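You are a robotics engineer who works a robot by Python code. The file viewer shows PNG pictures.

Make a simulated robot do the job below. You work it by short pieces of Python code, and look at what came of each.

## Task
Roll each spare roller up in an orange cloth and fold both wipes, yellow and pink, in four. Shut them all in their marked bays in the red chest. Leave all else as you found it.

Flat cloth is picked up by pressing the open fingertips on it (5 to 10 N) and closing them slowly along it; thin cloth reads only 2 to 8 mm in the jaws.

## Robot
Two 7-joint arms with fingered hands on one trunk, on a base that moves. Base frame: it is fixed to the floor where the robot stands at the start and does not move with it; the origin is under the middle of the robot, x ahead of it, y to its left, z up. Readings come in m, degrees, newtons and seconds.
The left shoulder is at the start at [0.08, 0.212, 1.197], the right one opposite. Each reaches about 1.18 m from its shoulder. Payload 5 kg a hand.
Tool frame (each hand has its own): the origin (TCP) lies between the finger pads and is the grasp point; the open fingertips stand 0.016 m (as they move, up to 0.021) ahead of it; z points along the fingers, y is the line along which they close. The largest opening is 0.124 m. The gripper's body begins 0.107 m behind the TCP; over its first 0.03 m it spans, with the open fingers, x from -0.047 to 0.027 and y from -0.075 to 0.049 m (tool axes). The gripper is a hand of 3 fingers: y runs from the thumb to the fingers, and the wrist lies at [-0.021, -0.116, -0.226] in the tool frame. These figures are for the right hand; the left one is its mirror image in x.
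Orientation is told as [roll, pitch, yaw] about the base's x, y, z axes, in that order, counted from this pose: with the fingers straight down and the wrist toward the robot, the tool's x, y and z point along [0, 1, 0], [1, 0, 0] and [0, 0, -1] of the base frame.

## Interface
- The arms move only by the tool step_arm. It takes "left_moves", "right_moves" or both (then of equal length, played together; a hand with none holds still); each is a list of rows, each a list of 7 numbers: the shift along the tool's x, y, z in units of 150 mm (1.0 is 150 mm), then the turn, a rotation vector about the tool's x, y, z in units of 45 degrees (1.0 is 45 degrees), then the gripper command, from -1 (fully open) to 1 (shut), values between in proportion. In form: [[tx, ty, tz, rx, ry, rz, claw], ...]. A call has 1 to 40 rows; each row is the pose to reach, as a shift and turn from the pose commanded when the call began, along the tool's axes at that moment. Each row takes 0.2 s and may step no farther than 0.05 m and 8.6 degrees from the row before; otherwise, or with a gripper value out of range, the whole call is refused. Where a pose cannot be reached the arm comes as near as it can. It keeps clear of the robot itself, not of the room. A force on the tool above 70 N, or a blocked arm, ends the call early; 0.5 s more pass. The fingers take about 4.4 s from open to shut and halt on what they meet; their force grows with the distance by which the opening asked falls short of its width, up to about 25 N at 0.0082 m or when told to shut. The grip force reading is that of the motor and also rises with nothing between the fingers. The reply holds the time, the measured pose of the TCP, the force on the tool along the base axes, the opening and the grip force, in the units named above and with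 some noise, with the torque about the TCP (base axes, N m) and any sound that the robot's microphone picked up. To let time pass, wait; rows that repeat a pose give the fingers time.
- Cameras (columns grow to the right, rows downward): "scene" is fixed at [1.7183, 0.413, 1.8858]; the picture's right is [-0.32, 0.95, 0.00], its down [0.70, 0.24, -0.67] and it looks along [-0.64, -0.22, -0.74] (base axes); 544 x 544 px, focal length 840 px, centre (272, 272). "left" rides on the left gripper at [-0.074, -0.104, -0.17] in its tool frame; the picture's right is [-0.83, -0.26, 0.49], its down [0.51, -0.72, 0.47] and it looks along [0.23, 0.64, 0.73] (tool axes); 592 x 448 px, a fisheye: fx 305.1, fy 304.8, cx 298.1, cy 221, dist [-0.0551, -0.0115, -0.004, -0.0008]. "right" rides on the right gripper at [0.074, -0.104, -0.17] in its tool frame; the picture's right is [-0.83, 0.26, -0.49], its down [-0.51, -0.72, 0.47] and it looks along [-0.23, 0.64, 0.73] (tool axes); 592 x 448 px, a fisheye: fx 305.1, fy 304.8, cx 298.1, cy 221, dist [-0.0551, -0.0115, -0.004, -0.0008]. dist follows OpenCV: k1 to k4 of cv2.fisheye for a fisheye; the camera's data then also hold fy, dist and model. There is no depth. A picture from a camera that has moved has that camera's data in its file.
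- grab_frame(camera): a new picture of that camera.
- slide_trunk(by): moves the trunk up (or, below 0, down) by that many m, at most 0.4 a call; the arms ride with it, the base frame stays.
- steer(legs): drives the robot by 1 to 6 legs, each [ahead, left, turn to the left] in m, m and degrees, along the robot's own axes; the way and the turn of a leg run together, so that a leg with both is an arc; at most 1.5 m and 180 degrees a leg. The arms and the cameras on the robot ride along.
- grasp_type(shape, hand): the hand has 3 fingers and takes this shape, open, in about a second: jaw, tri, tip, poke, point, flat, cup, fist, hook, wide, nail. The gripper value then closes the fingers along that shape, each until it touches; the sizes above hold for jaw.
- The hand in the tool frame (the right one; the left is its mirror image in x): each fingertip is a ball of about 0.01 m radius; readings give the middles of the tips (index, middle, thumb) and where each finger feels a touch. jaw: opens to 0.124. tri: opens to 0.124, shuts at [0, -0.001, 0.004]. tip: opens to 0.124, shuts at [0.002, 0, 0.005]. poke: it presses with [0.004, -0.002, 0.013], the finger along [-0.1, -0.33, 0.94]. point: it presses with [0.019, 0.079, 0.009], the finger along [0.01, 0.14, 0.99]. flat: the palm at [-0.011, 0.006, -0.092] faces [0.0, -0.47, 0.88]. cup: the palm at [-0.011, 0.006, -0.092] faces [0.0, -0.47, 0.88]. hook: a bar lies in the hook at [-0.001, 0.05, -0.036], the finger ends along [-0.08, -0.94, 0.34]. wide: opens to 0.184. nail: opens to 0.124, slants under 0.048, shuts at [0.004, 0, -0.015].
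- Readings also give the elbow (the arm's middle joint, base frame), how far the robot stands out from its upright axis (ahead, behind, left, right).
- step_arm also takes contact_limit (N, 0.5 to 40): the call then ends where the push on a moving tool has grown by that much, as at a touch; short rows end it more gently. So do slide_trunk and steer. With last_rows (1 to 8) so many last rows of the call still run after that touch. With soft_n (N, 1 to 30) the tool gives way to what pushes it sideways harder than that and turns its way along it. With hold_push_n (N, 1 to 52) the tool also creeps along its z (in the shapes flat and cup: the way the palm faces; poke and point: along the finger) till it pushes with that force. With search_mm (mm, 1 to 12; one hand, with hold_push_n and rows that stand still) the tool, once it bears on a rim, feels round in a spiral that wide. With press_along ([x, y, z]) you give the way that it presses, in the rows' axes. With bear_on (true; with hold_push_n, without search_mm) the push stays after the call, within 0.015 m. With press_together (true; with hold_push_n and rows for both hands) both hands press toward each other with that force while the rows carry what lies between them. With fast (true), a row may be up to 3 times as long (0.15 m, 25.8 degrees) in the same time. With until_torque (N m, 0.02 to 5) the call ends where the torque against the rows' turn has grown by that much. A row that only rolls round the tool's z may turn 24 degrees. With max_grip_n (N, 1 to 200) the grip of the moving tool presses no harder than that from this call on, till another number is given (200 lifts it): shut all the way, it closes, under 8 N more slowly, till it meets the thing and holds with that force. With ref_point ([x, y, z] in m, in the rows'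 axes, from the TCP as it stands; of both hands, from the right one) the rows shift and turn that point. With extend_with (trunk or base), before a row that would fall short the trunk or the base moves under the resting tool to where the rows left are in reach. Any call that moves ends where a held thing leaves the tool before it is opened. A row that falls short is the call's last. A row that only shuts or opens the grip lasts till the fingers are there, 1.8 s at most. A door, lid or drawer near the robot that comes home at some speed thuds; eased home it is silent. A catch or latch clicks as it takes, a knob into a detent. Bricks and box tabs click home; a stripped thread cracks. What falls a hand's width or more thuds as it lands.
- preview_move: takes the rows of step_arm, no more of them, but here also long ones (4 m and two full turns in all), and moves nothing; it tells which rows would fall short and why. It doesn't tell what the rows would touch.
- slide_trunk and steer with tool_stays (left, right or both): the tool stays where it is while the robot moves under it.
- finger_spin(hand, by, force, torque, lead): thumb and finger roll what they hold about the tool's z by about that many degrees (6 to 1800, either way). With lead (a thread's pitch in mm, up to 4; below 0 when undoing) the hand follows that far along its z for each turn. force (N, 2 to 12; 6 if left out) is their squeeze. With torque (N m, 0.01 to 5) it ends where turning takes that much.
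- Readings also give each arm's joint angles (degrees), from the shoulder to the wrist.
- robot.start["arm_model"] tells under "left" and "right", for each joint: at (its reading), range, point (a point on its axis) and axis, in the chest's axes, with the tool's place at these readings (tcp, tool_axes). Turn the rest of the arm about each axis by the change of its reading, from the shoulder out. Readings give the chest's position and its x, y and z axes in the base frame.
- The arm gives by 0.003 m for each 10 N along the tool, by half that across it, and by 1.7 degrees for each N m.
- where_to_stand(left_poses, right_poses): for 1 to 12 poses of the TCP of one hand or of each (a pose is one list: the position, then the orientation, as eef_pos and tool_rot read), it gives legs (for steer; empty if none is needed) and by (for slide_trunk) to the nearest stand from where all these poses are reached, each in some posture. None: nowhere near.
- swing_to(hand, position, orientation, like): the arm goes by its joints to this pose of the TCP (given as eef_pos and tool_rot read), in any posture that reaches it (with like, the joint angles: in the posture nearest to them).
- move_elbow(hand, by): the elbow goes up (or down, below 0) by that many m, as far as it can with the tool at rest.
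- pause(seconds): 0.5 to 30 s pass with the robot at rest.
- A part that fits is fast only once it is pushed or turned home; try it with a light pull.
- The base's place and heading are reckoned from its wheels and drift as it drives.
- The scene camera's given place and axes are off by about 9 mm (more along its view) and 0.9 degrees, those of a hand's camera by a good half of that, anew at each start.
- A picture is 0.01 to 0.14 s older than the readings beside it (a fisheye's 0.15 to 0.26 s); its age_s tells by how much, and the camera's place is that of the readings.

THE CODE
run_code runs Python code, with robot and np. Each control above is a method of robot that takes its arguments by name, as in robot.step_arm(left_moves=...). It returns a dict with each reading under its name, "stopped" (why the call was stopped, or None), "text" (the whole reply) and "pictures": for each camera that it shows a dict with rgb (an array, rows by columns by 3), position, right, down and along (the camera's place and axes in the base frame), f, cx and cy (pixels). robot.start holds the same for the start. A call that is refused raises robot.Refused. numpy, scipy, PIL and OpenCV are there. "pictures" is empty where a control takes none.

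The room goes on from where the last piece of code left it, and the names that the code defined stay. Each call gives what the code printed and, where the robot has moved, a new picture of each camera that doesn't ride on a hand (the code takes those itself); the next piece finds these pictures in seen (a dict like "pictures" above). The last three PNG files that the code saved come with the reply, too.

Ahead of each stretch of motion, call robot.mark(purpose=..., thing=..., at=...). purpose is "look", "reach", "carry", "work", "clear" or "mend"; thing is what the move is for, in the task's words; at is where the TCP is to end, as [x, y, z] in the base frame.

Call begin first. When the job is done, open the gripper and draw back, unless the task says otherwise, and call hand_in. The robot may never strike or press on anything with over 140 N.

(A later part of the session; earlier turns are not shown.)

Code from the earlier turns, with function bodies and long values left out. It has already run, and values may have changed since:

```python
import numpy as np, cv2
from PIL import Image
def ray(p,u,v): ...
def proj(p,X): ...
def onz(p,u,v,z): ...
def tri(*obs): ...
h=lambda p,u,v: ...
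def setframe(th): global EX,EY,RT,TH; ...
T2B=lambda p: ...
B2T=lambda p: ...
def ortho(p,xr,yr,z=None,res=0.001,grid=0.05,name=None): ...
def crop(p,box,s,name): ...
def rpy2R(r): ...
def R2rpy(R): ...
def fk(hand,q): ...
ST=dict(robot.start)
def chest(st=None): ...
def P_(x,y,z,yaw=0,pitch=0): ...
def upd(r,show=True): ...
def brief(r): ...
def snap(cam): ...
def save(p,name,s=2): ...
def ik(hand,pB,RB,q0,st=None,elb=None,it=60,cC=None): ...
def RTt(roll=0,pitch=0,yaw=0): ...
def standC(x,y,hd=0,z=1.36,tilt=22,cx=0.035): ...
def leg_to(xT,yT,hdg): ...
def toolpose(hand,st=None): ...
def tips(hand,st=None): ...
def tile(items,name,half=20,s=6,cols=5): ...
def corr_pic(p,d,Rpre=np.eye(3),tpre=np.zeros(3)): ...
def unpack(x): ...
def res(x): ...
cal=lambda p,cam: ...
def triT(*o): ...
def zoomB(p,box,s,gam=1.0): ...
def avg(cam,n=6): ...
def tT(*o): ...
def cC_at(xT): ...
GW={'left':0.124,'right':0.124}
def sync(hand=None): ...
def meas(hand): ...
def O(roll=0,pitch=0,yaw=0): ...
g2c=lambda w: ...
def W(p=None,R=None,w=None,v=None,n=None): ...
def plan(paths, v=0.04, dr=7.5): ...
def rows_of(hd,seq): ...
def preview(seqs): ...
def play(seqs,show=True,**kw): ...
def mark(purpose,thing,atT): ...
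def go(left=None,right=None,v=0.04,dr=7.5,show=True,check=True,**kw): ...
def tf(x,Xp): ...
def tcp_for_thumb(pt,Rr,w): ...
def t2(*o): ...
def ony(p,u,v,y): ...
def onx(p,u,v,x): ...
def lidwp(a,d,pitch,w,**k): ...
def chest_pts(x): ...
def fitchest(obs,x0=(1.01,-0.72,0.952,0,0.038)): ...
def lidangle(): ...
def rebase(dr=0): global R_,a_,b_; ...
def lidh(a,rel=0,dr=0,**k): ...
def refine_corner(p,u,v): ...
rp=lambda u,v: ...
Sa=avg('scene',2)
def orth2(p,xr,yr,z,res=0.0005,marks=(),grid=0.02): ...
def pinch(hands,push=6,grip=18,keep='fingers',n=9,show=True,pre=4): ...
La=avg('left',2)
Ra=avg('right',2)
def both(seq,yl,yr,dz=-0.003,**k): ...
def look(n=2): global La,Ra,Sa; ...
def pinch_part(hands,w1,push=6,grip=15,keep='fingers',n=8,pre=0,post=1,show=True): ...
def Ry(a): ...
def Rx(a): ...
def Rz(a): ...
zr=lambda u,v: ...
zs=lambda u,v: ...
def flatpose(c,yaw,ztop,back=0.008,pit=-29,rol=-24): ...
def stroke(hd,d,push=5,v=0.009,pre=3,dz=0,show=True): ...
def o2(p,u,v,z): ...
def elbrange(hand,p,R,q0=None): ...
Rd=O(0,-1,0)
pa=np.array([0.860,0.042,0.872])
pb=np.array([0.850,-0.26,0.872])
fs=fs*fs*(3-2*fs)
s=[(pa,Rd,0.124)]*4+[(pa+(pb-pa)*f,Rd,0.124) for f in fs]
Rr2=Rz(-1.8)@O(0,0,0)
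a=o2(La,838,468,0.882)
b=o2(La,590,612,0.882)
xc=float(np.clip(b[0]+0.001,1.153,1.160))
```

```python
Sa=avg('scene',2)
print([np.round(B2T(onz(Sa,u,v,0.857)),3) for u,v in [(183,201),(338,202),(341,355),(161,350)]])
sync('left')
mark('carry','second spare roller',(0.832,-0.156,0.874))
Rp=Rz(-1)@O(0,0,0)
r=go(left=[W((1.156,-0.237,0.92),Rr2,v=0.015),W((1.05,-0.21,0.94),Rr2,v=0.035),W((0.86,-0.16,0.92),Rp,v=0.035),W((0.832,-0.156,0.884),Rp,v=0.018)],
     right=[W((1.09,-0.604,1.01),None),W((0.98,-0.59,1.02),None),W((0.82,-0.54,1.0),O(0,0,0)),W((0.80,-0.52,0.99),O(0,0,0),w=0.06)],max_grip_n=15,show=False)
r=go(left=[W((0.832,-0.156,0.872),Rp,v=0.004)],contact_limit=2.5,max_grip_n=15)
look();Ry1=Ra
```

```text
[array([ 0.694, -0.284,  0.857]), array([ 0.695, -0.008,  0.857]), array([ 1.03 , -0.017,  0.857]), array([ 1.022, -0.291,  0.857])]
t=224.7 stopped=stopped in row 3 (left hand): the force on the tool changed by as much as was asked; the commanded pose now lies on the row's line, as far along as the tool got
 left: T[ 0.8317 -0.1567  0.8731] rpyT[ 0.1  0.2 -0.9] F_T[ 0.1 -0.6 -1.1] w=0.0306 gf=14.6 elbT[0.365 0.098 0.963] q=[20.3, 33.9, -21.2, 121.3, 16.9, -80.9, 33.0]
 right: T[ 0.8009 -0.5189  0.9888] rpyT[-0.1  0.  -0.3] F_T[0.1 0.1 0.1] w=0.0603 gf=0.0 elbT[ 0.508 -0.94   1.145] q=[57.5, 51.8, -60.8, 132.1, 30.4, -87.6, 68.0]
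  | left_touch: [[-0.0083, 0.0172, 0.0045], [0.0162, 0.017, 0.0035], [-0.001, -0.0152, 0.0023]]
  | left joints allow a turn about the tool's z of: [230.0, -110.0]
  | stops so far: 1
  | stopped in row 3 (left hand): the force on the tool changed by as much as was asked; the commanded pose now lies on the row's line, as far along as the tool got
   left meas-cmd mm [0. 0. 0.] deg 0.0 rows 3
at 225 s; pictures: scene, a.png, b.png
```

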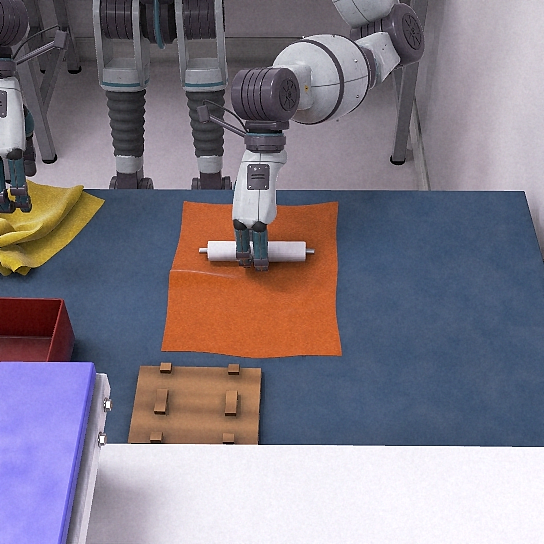

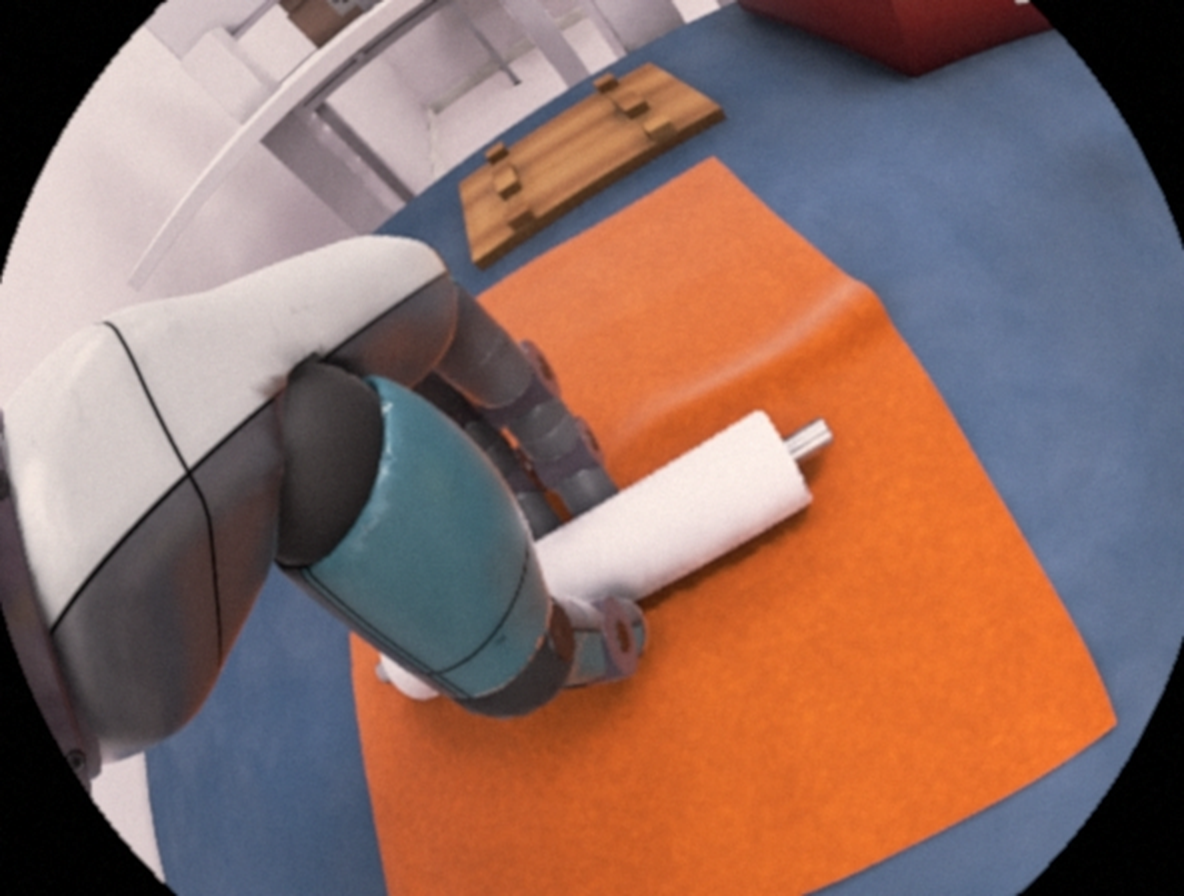

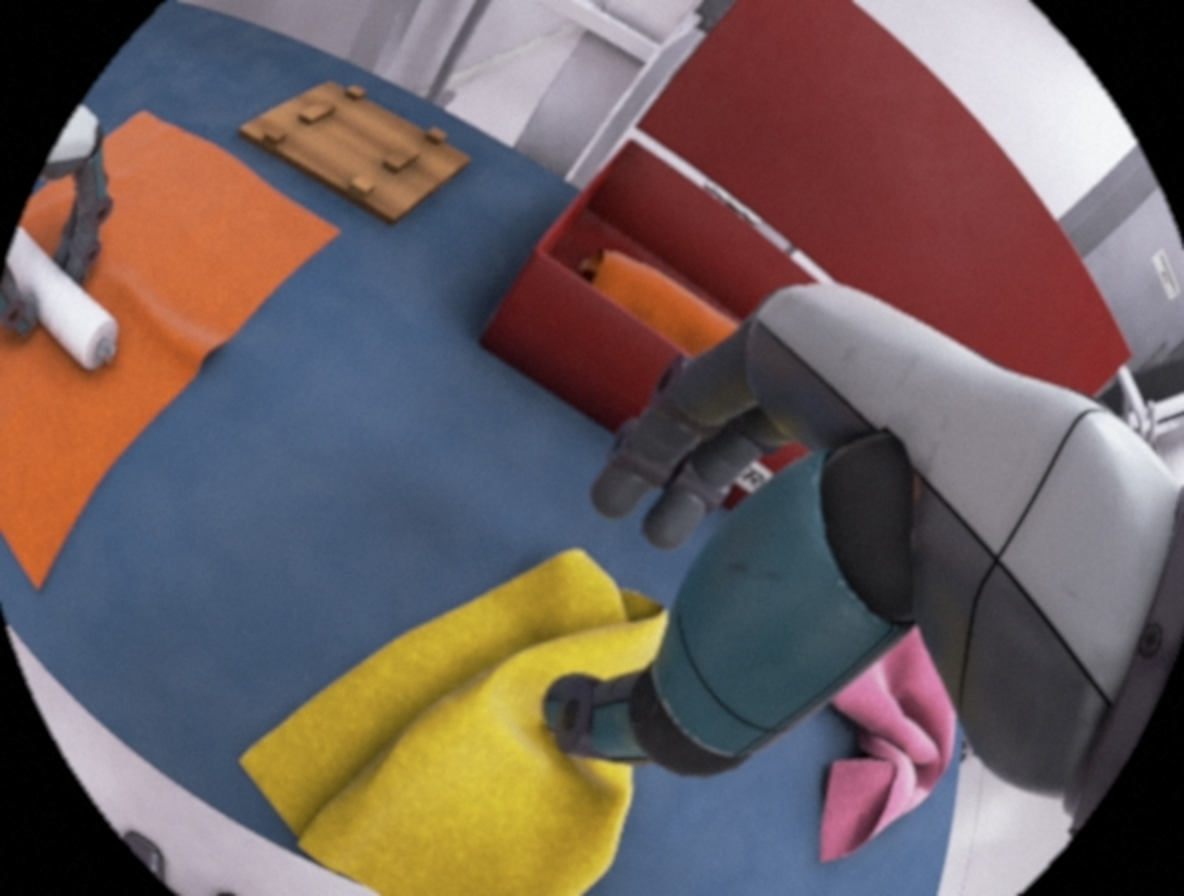

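```python
mark('reach','near edge of the second orange cloth',(0.752,-0.052,0.872))
GW['left']=0.028
r=go(left=[W((0.8317,-0.1567,0.8725),Rp,w=0.05,n=5),W((0.831,-0.155,0.918),Rp,w=0.06,v=0.018),W((0.775,-0.06,0.915),O(0,-1,0)),W((0.752,-0.052,0.895),O(0,-1,0),v=0.02),W((0.752,-0.052,0.874),O(0,-1,0),v=0.012)],
     right=[W((0.79,-0.47,0.98),None),W((0.78,-0.40,0.965),None),W((0.76,-0.28,0.925),O(0,-1,0)),W((0.752,-0.248,0.892),O(0,-1,0)),W((0.752,-0.248,0.870),O(0,-1,0))])
look()
for hd,pc in(('left',La),('right',Ra)):
    print([np.round(B2T(t),3) for t in tips(hd)])
Image.fromarray(np.hstack([orth2(La,(0.66,0.88),(-0.2,0.02),0.857,marks=[B2T(t)[:2] for t in tips('left')]),orth2(Ra,(0.66,0.88),(-0.32,-0.1),0.852,marks=[B2T(t)[:2] for t in tips('right')])])).save('c.png')
```

```text
t=228.5 stopped=None
 left: T[ 0.7514 -0.0526  0.8734] rpyT[-0.2 -1.   0.2] F_T[ 0.2 -0.3  0.3] w=0.0585 gf=0.1 elbT[0.248 0.173 1.012] q=[1.6, 44.1, -5.9, 129.0, 23.6, -71.7, 32.1]
 right: T[ 0.7542 -0.247   0.8687] rpyT[-0.1 -0.9 -0.4] F_T[ 0.2  0.1 -0.2] w=0.0603 gf=0.1 elbT[ 0.587 -0.702  1.02 ] q=[54.4, 18.5, -78.6, 115.9, 8.0, -98.5, 80.3]
  | left joints allow a turn about the tool's z of: [230.0, -40.0]
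  | right joints allow a turn about the tool's z of: [20.0, -260.0]
  | stops so far: 1
   left meas-cmd mm [-0.6 -0.6 -0.6] deg 0.3 rows 15
   right meas-cmd mm [ 2.2  1.  -1.3] deg 0.4 rows 15
[array([ 0.791, -0.061,  0.869]), array([ 0.791, -0.036,  0.869]), array([ 0.712, -0.053,  0.87 ])]
[array([ 0.794, -0.238,  0.864]), array([ 0.794, -0.263,  0.863]), array([ 0.713, -0.246,  0.865])]
at 229 s; pictures: scene, a.png, b.png, c.png
```

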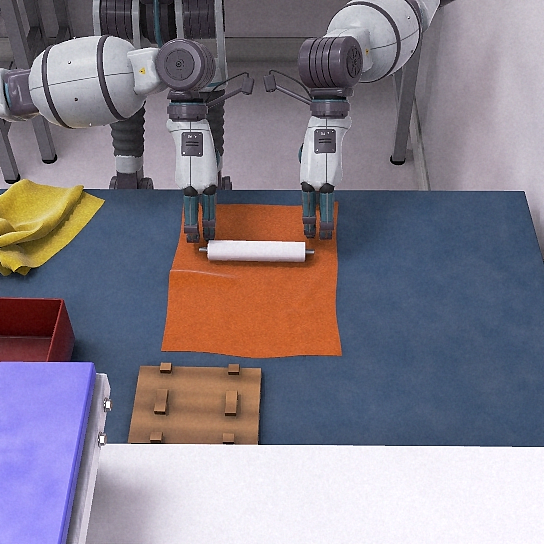

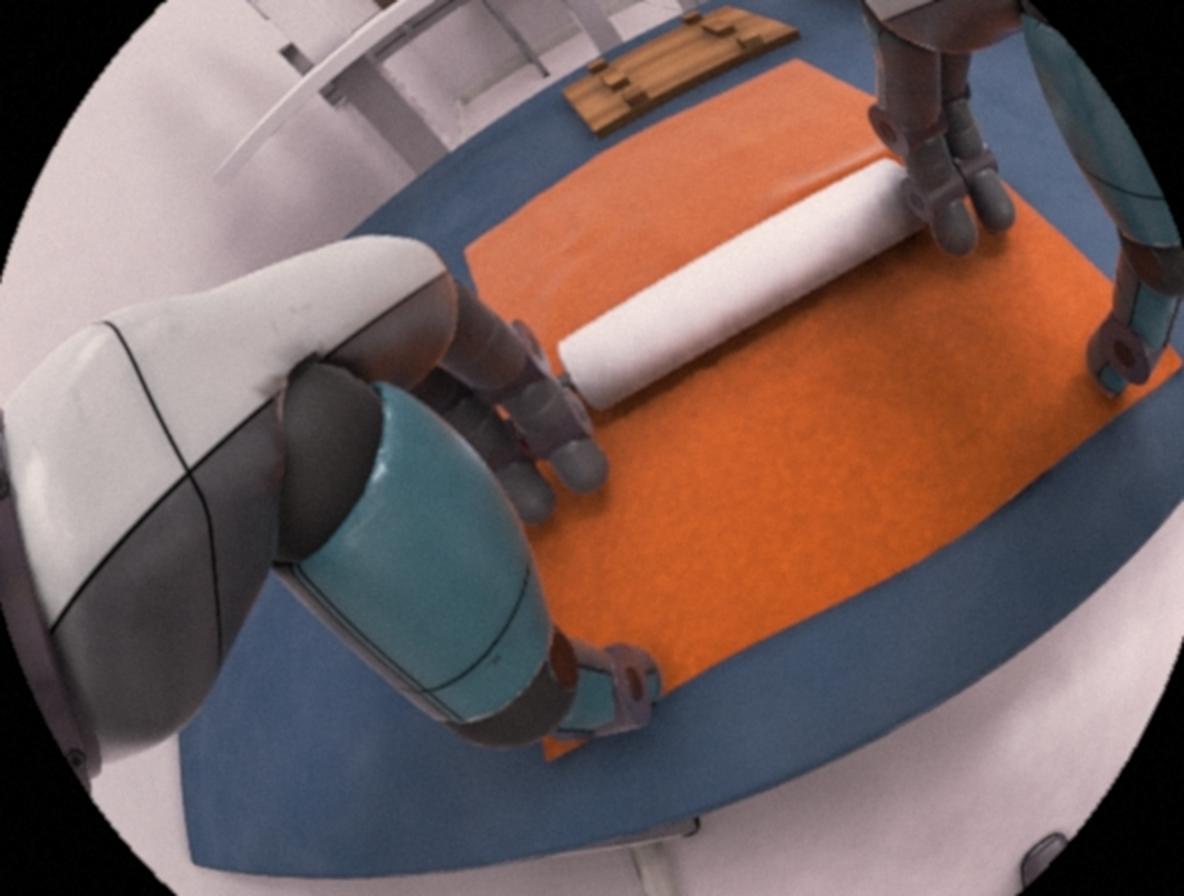

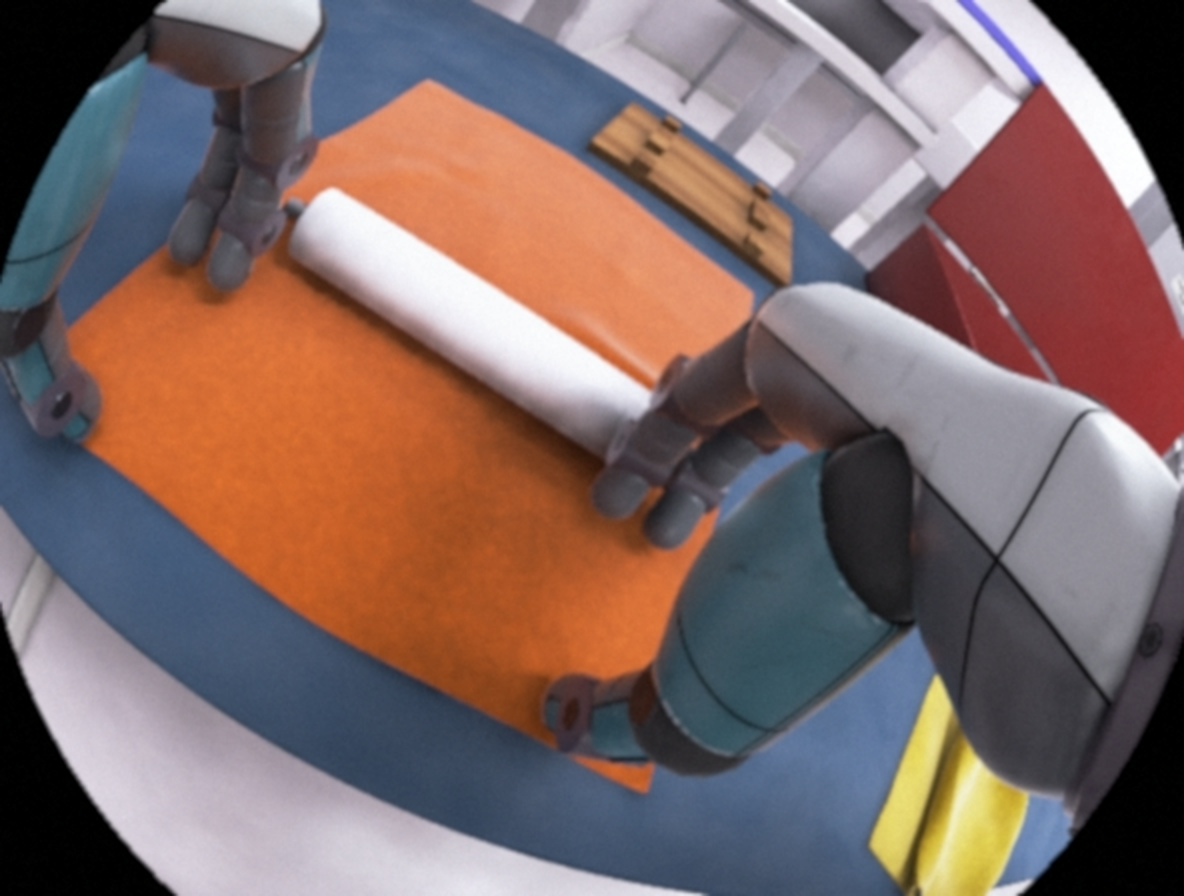

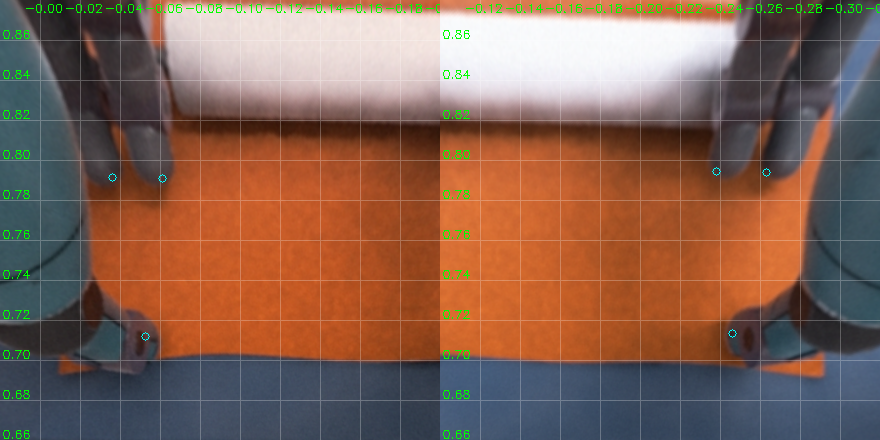

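```python
mark('work','second orange cloth',(0.782,-0.052,0.87))
r=pinch_part(['left','right'],0.0,push=6,grip=14,n=15,pre=4,post=3,keep='fingers')
look()
```

```text
t=233.5 stopped=None
 left: T[ 0.7818 -0.0533  0.867 ] rpyT[-0.3 -1.3  0.1] F_T[-0.3 -0.6  6.7] w=0.0093 gf=13.8 elbT[0.273 0.164 1.002] q=[6.1, 42.8, -8.2, 124.9, 23.8, -71.3, 30.7]
 right: T[ 0.7833 -0.2472  0.863 ] rpyT[ 0.1 -1.1 -0.4] F_T[-1.2 -0.7  6.9] w=0.0096 gf=13.7 elbT[ 0.591 -0.701  1.023] q=[54.9, 18.3, -77.1, 112.3, 8.7, -95.4, 78.5]
  | left_mean force: [-0.57, -1.09, 7.04]
  | right_mean force: [-1.33, -0.48, 6.57]
  | right_touch: [[0.0143, 0.0107, 0.0146], -, -]
  | left joints allow a turn about the tool's z of: [230.0, -40.0]
  | right joints allow a turn about the tool's z of: [30.0, -260.0]
  | stops so far: 1
   left meas-cmd mm [0. 0. 0.] deg 0.0 rows 22
   right meas-cmd mm [0. 0. 0.] deg 0.0 rows 22
at 235 s; pictures: scene, a.png, b.png
```

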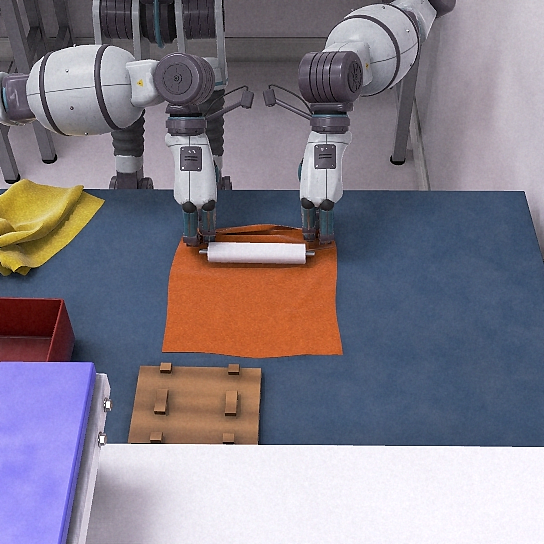

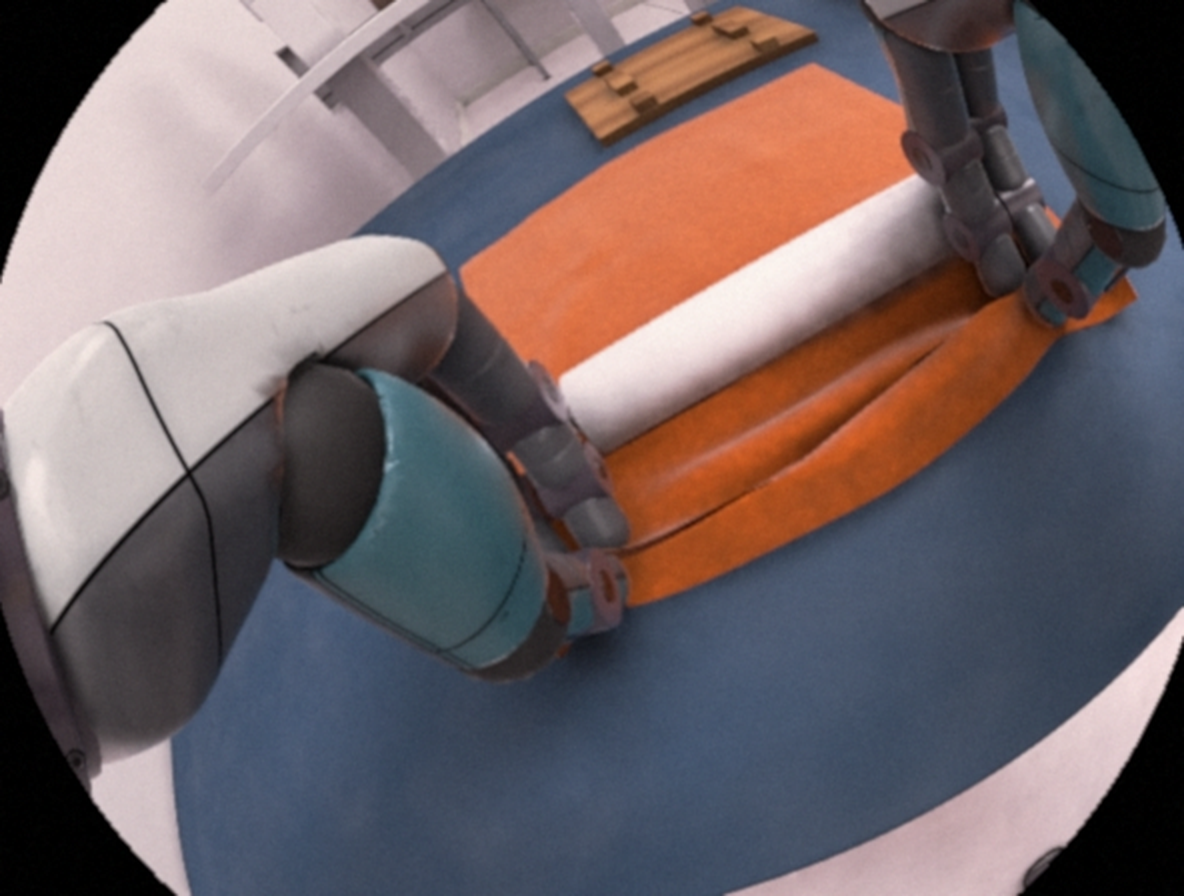

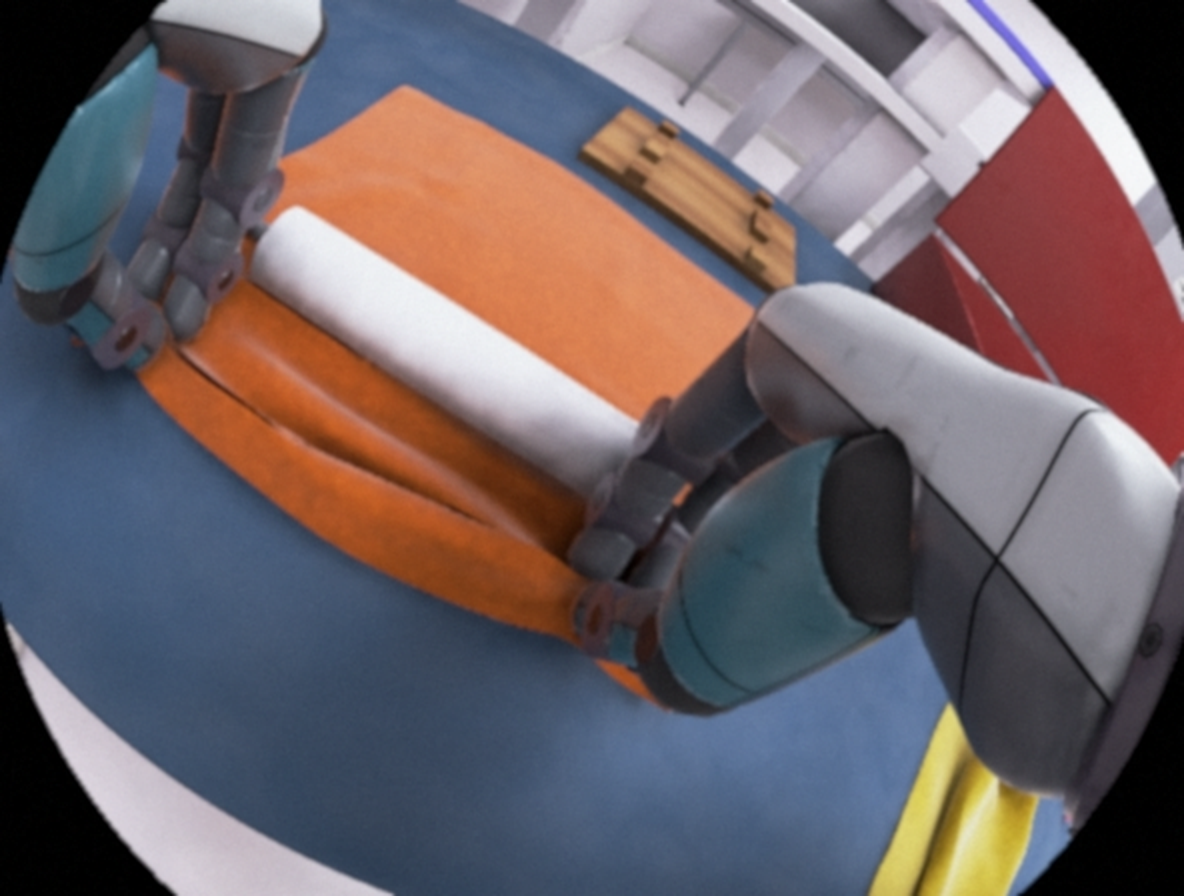

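```python
def both(x,z,pit,yl=-0.0533,yr=-0.2472,w=None,v=None,n=None,dzr=-0.004):
    return W((x,yl,z),O(0,pit,0),w=w,v=v,n=n),W((x+0.001,yr,z+dzr),O(0,pit,0),w=w,v=v,n=n)
def go2(l,**kw): return go(left=[a for a,b in l],right=[b for a,b in l],**kw)
mark('work','second orange cloth',(0.91,-0.0533,0.887))
r=go2([both(0.785,0.885,-1,v=0.008),both(0.805,0.910,4,v=0.012),both(0.845,0.922,12,v=0.014),both(0.892,0.916,20,v=0.014)],max_grip_n=14)
look()
```

```text
t=238.2 stopped=None
 left: T[ 0.893  -0.0529  0.9126] rpyT[-0.  20.  -0.1] F_T[-0.1 -0.5  0.5] w=0.0084 gf=14.3 elbT[0.471 0.123 1.024] q=[37.5, 37.6, -19.5, 102.4, 38.4, -96.1, 23.3]
 right: T[ 0.8942 -0.2466  0.908 ] rpyT[-0.4 20.   0.3] F_T[0.6 0.5 0.6] w=0.0069 gf=14.1 elbT[ 0.652 -0.647  1.076] q=[63.7, 11.5, -63.9, 90.2, 35.9, -96.3, 61.6]
  | left joints allow a turn about the tool's z of: [190.0, -40.0]
  | right joints allow a turn about the tool's z of: [130.0, -160.0]
  | stops so far: 1
   left meas-cmd mm [ 1.   0.4 -3.4] deg 0.1 rows 12
   right meas-cmd mm [ 1.2  0.6 -4. ] deg 0.6 rows 12
at 239 s; pictures: scene, a.png, b.png
```

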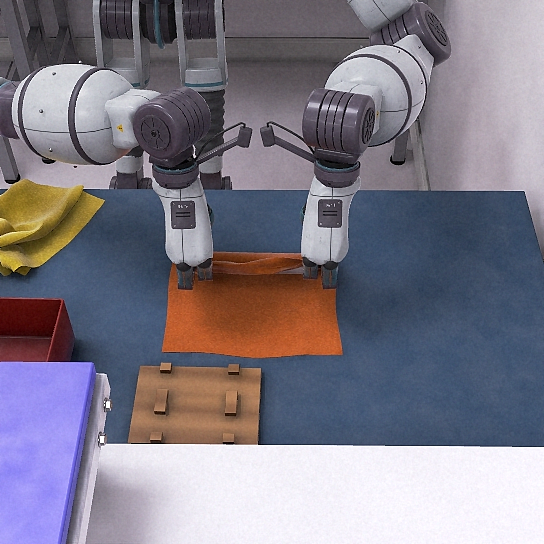

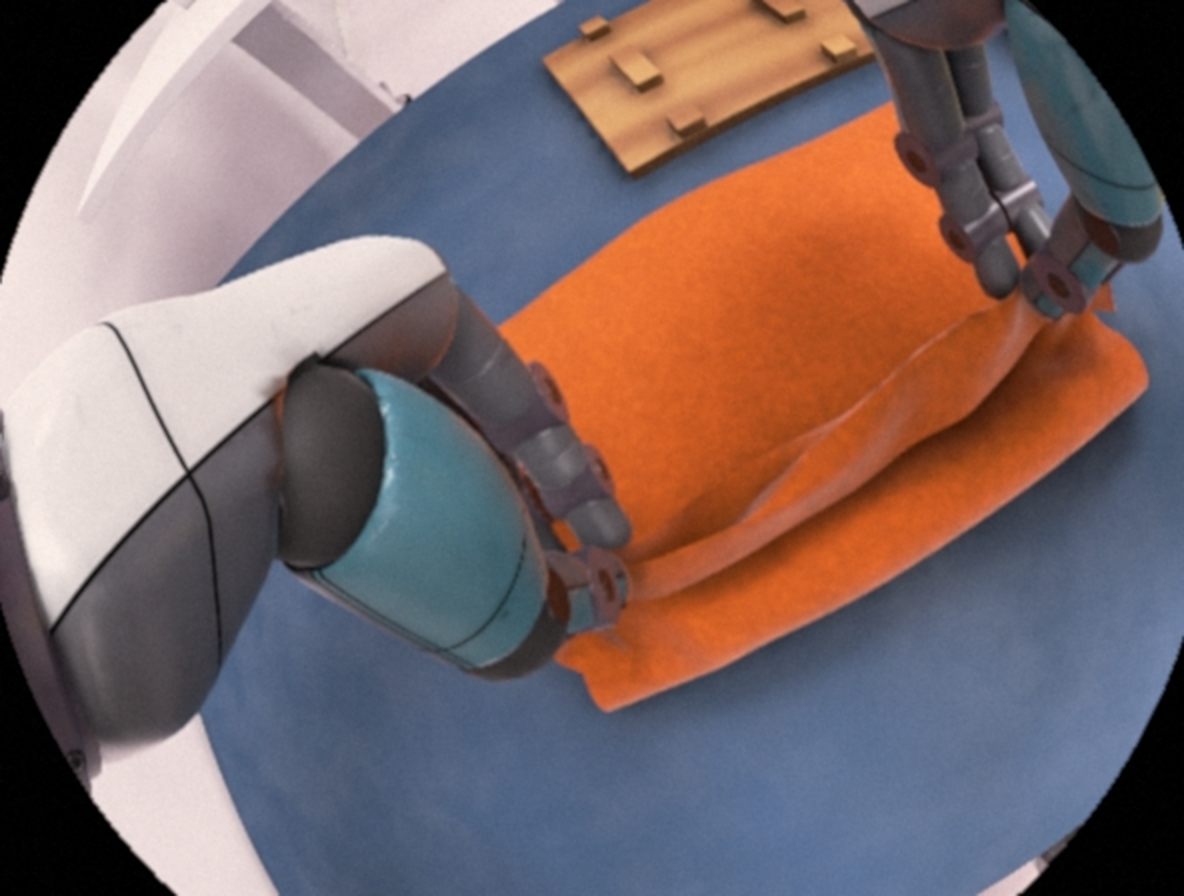

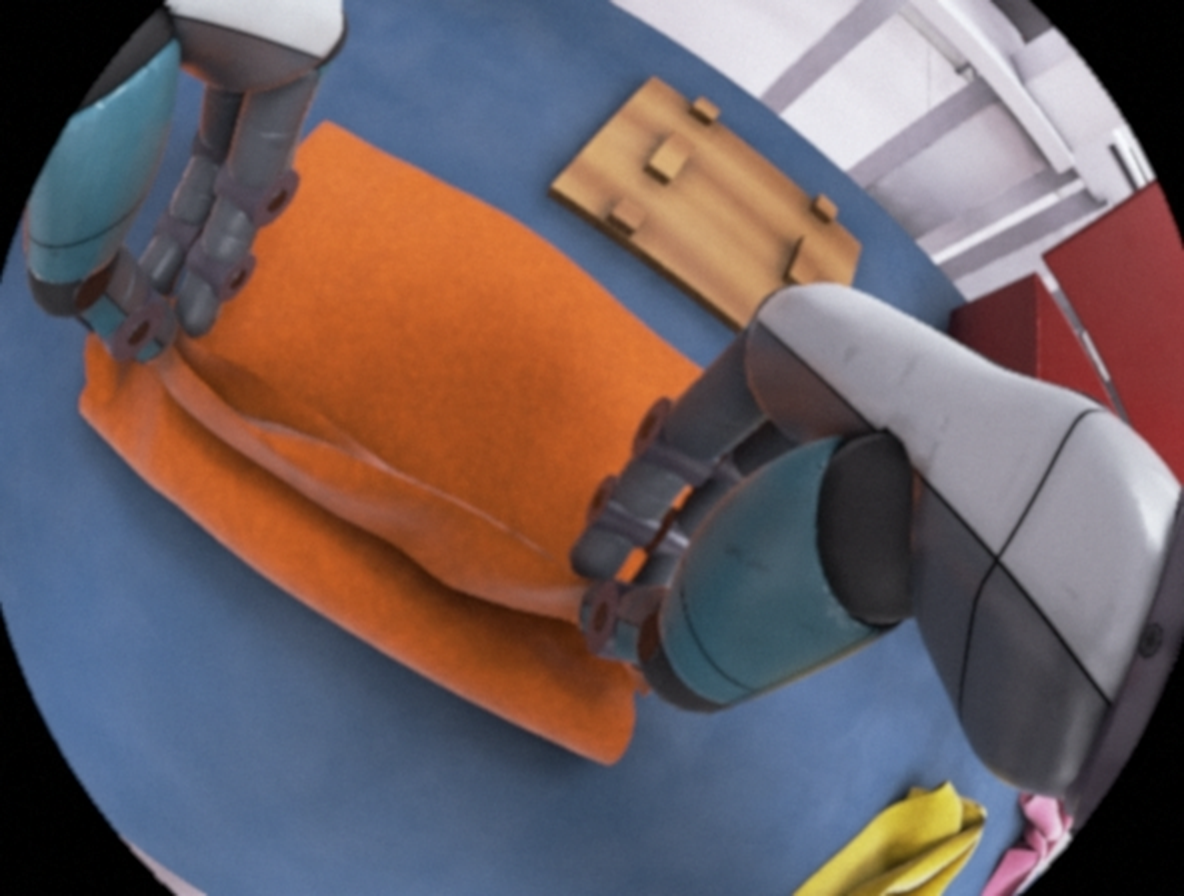

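```python
def tangent_x(p,u,v,side=-1,rad=0.0185,zc=0.8745,k=2):
    o,d=ray(p,u/k-(.25 if k==2 else 0),v/k-(.25 if k==2 else 0));o=B2T(o);d=RT.T@d
    d2=np.array([d[0],d[2]]);d2/=np.linalg.norm(d2);t=(zc-o[2])/d[2];P=o+d*t
    return np.round([P[0]-side*rad/abs(d2[1]),P[1]],3)
print([tangent_x(La,u,v) for u,v in[(740,657),(900,573),(1040,477)]])
print([tangent_x(Ra,u,v,zc=0.87) for u,v in[(200,520),(350,630),(500,712)]])
Image.fromarray(zoomB(Sa,(150,220,360,320),5,0.8)).save('c.png')
```

```text
[array([ 0.856, -0.078]), array([ 0.854, -0.145]), array([ 0.853, -0.214])]
[array([ 0.858, -0.105]), array([ 0.854, -0.177]), array([ 0.853, -0.243])]
at 239 s; pictures: c.png
```

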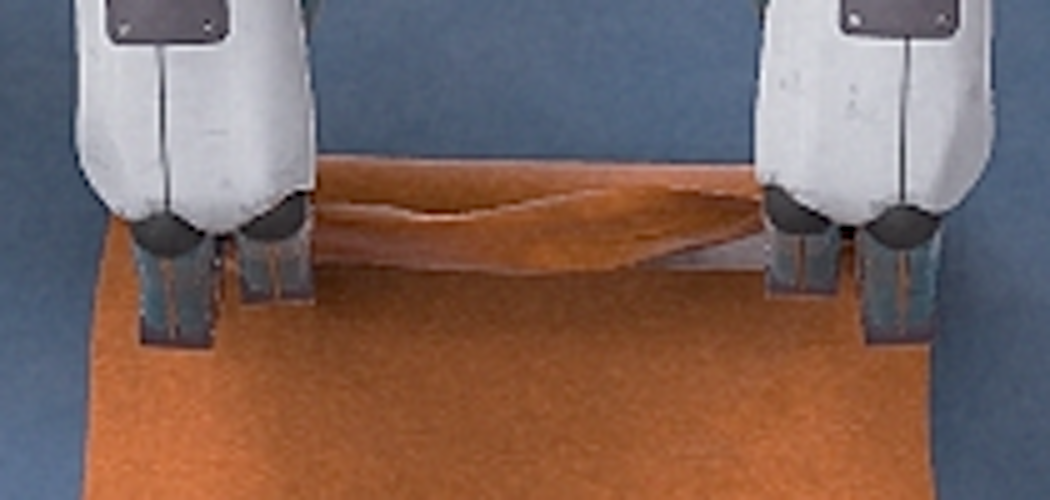

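```python
sync()
r=go2([both(0.904,0.900,22,v=0.008),both(0.908,0.884,22,v=0.007)],max_grip_n=14,show=False)
print(ST['left_grip_width'],ST['right_grip_width'],B2T(ST['left_ft_force']),B2T(ST['right_ft_force']))
mark('clear','second orange cloth',(0.97,-0.0533,0.95))
GW['left']=GW['right']=0.006
r=go2([both(0.916,0.885,22,w=0.024,n=4),both(0.945,0.893,22,w=0.028,v=0.01),both(0.972,0.915,18,w=0.04,v=0.016),both(0.975,0.95,12,w=0.05,v=0.02)])
look()
```

```text
0.0084 0.0069 [-0.1445 -0.4787  0.6   ] [0.5184 0.6791 0.9   ]
t=248.0 stopped=None
 left: T[ 0.9735 -0.0531  0.9501] rpyT[ 0.3 12.1  0.1] F_T[ 0.  -0.5  0.3] w=0.0486 gf=0.1 elbT[0.516 0.105 1.039] q=[44.4, 35.0, -20.6, 96.4, 34.9, -90.8, 20.7]
 right: T[ 0.9754 -0.2482  0.9464] rpyT[-0.1 12.  -0.3] F_T[0.4 0.3 0.3] w=0.0492 gf=0.1 elbT[ 0.675 -0.636  1.107] q=[68.3, 10.0, -63.0, 84.3, 32.0, -91.1, 58.8]
  | left joints allow a turn about the tool's z of: [180.0, -40.0]
  | right joints allow a turn about the tool's z of: [110.0, -140.0]
  | stops so far: 1
   left meas-cmd mm [-1.5  0.2  0.1] deg 0.3 rows 11
   right meas-cmd mm [-0.6 -1.   0.4] deg 0.3 rows 11
at 248 s; pictures: scene, a.png, b.png
```

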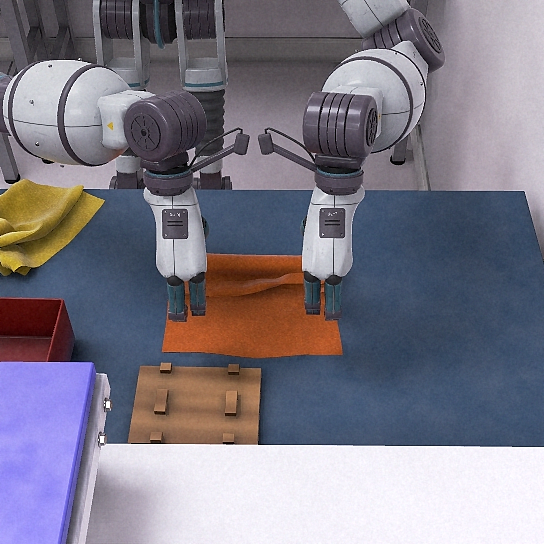

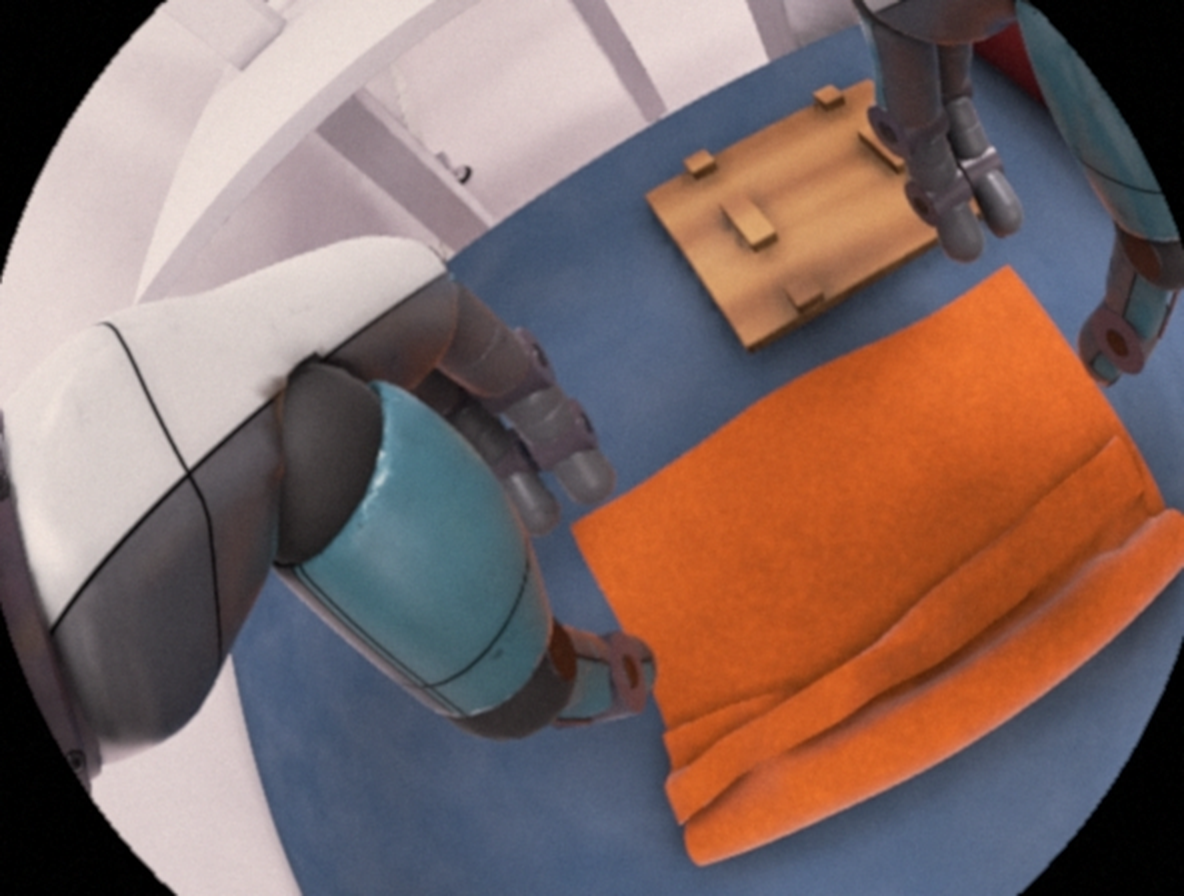

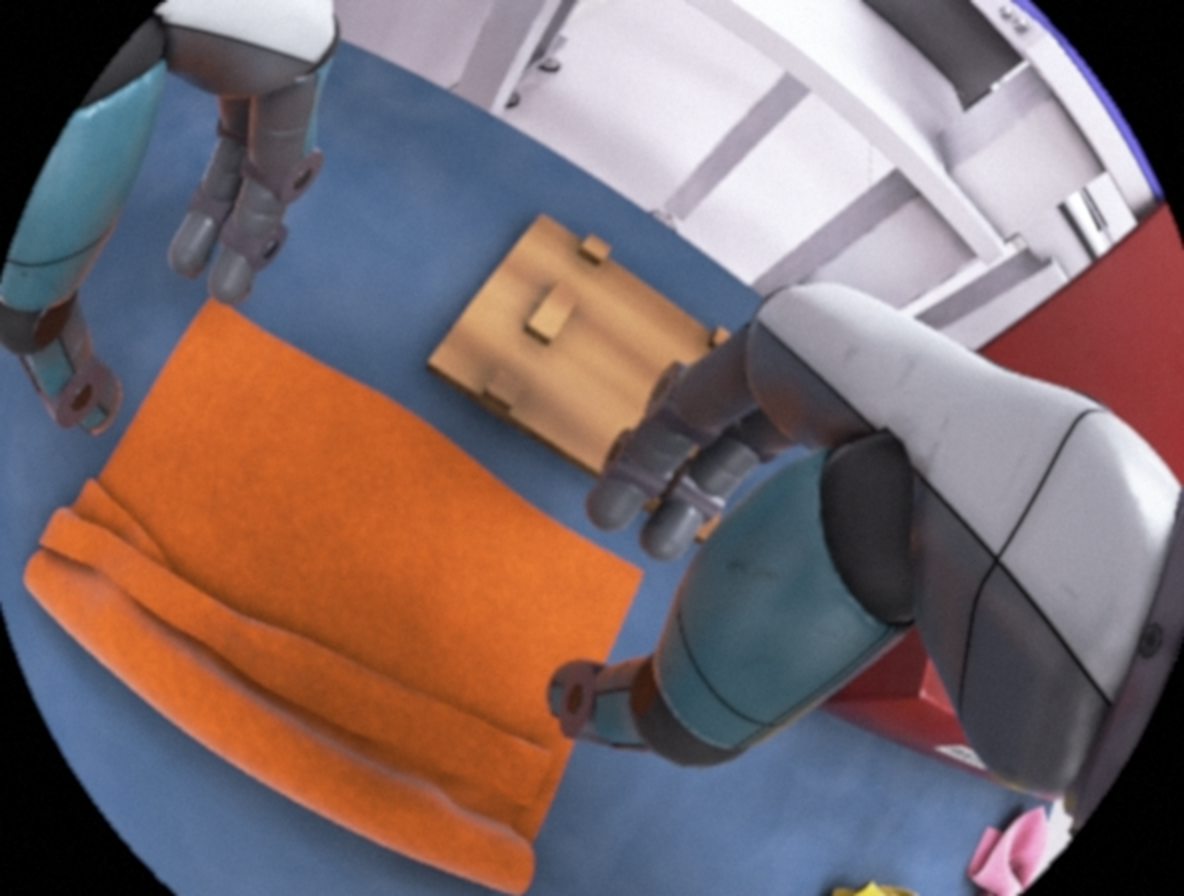

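```python
print([tangent_x(La,u,v) for u,v in[(800,828),(960,742),(1100,635)]])
print([tangent_x(Ra,u,v,zc=0.87) for u,v in[(120,678),(250,775),(420,857)]])
print([tangent_x(Sa,u,v,k=1) for u,v in[(215,254.2),(255,255),(298,255.8)]])
Image.fromarray(zoomB(Sa,(150,230,360,380),5,0.8)).save('c.png')
p0,Rf,dd=flatpose((0.862,-0.152),-0.5,0.889);print(p0,dd)
elbrange('left',p0,Rf);elbrange('left',p0+dd*0.14,Rf);elbrange('left',p0+dd*0.21,Rf)
```

```text
[array([ 0.859, -0.065]), array([ 0.862, -0.141]), array([ 0.863, -0.22 ])]
[array([ 0.862, -0.093]), array([ 0.86 , -0.165]), array([ 0.859, -0.247])]
[array([ 0.864, -0.218]), array([ 0.866, -0.152]), array([ 0.867, -0.08 ])]
[ 0.7667 -0.1992  0.8236] [ 1.     -0.0087  0.    ]
left [ 0.7667 -0.1992  0.8236] elb[ 0.22 -0.33  0.91] err149 mg0(j2) | elb[0.3  0.22 1.06] err0 mg21(j4) | elb[0.4  0.25 1.14] err0 mg21(j4) | elb[0.48 0.24 1.19] err0 mg21(j4)
left [ 0.9067 -0.2004  0.8236] elb[ 0.31 -0.33  0.91] err18 mg0(j2) | elb[0.31 0.1  0.95] err0 mg35(j4) | elb[0.43 0.2  1.08] err0 mg35(j4) | elb[0.51 0.21 1.17] err0 mg35(j4)
left [ 0.9767 -0.2011  0.8236] elb[ 0.36 -0.3   0.91] err0 mg4(j2) | elb[0.36 0.06 0.94] err0 mg44(j4) | elb[0.46 0.17 1.06] err0 mg44(j4) | elb[0.54 0.19 1.16] err0 mg40(j7)
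at 248 s; pictures: c.png
```

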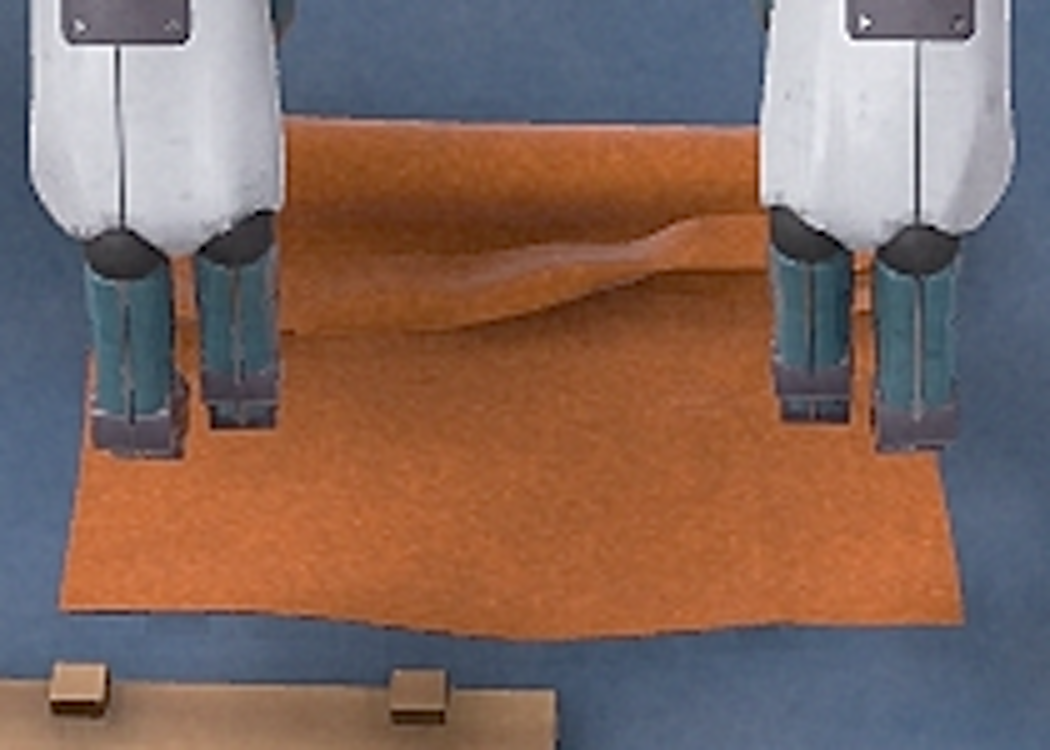

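```python
p0,Rf,dd=flatpose((0.862,-0.153),-0.7,0.889)
mark('reach','second roller in its orange cloth',p0)
upd(robot.grasp_type(shape='flat',hand='left'),False);GW['left']=0.124;sync()
r=go(left=[W((0.93,-0.07,0.96),O(0,3,0)),W(p0+[0.03,0.04,0.08],Rz(-0.7)@Rx(-17)@O(0,-21,0)),W(p0+[0,0,0.03],Rf,v=0.025),W(p0+[0,0,0.004],Rf,v=0.01)],
     right=[W((0.955,-0.33,0.98),O(0,6,0)),W((0.92,-0.42,1.0),O(0,-3,0)),W((0.91,-0.44,1.0),O(0,-5,0),w=0.066),W()])
look()
print([np.round(B2T(t),3) for t in tips('left')],ST['left_fingertips'])
```

```text
t=252.4 stopped=None
 left: T[ 0.7676 -0.2     0.828 ] rpyT[-27.2 -26.1  12.1] F_T[-0.1 -0.5  0.7] w=0.1191 gf=0.0 elbT[0.133 0.002 0.928] q=[-10.5, 19.9, -7.3, 123.4, 3.9, -29.6, 38.5]
 right: T[ 0.9111 -0.4398  0.9984] rpyT[ 0.3 -4.7  0.3] F_T[ 0.3  0.1 -0.3] w=0.0654 gf=0.0 elbT[ 0.583 -0.847  1.109] q=[61.3, 37.1, -59.9, 117.4, 24.6, -87.2, 62.7]
  | left joints allow a turn about the tool's z of: [290.0, -20.0]
  | right joints allow a turn about the tool's z of: [40.0, -240.0]
  | stops so far: 1
   left meas-cmd mm [ 1.  -0.1  0.4] deg 0.3 rows 12
   right meas-cmd mm [ 1.1  0.2 -1.6] deg 0.5 rows 12
[array([ 0.857, -0.181,  0.91 ]), array([ 0.872, -0.153,  0.899]), array([ 0.8  , -0.212,  0.926])] [[-0.0153, 0.1179, -0.0297], [0.0147, 0.1313, -0.0239], [-0.0506, 0.0692, -0.0584]]
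at 252 s; pictures: scene, a.png, b.png
```

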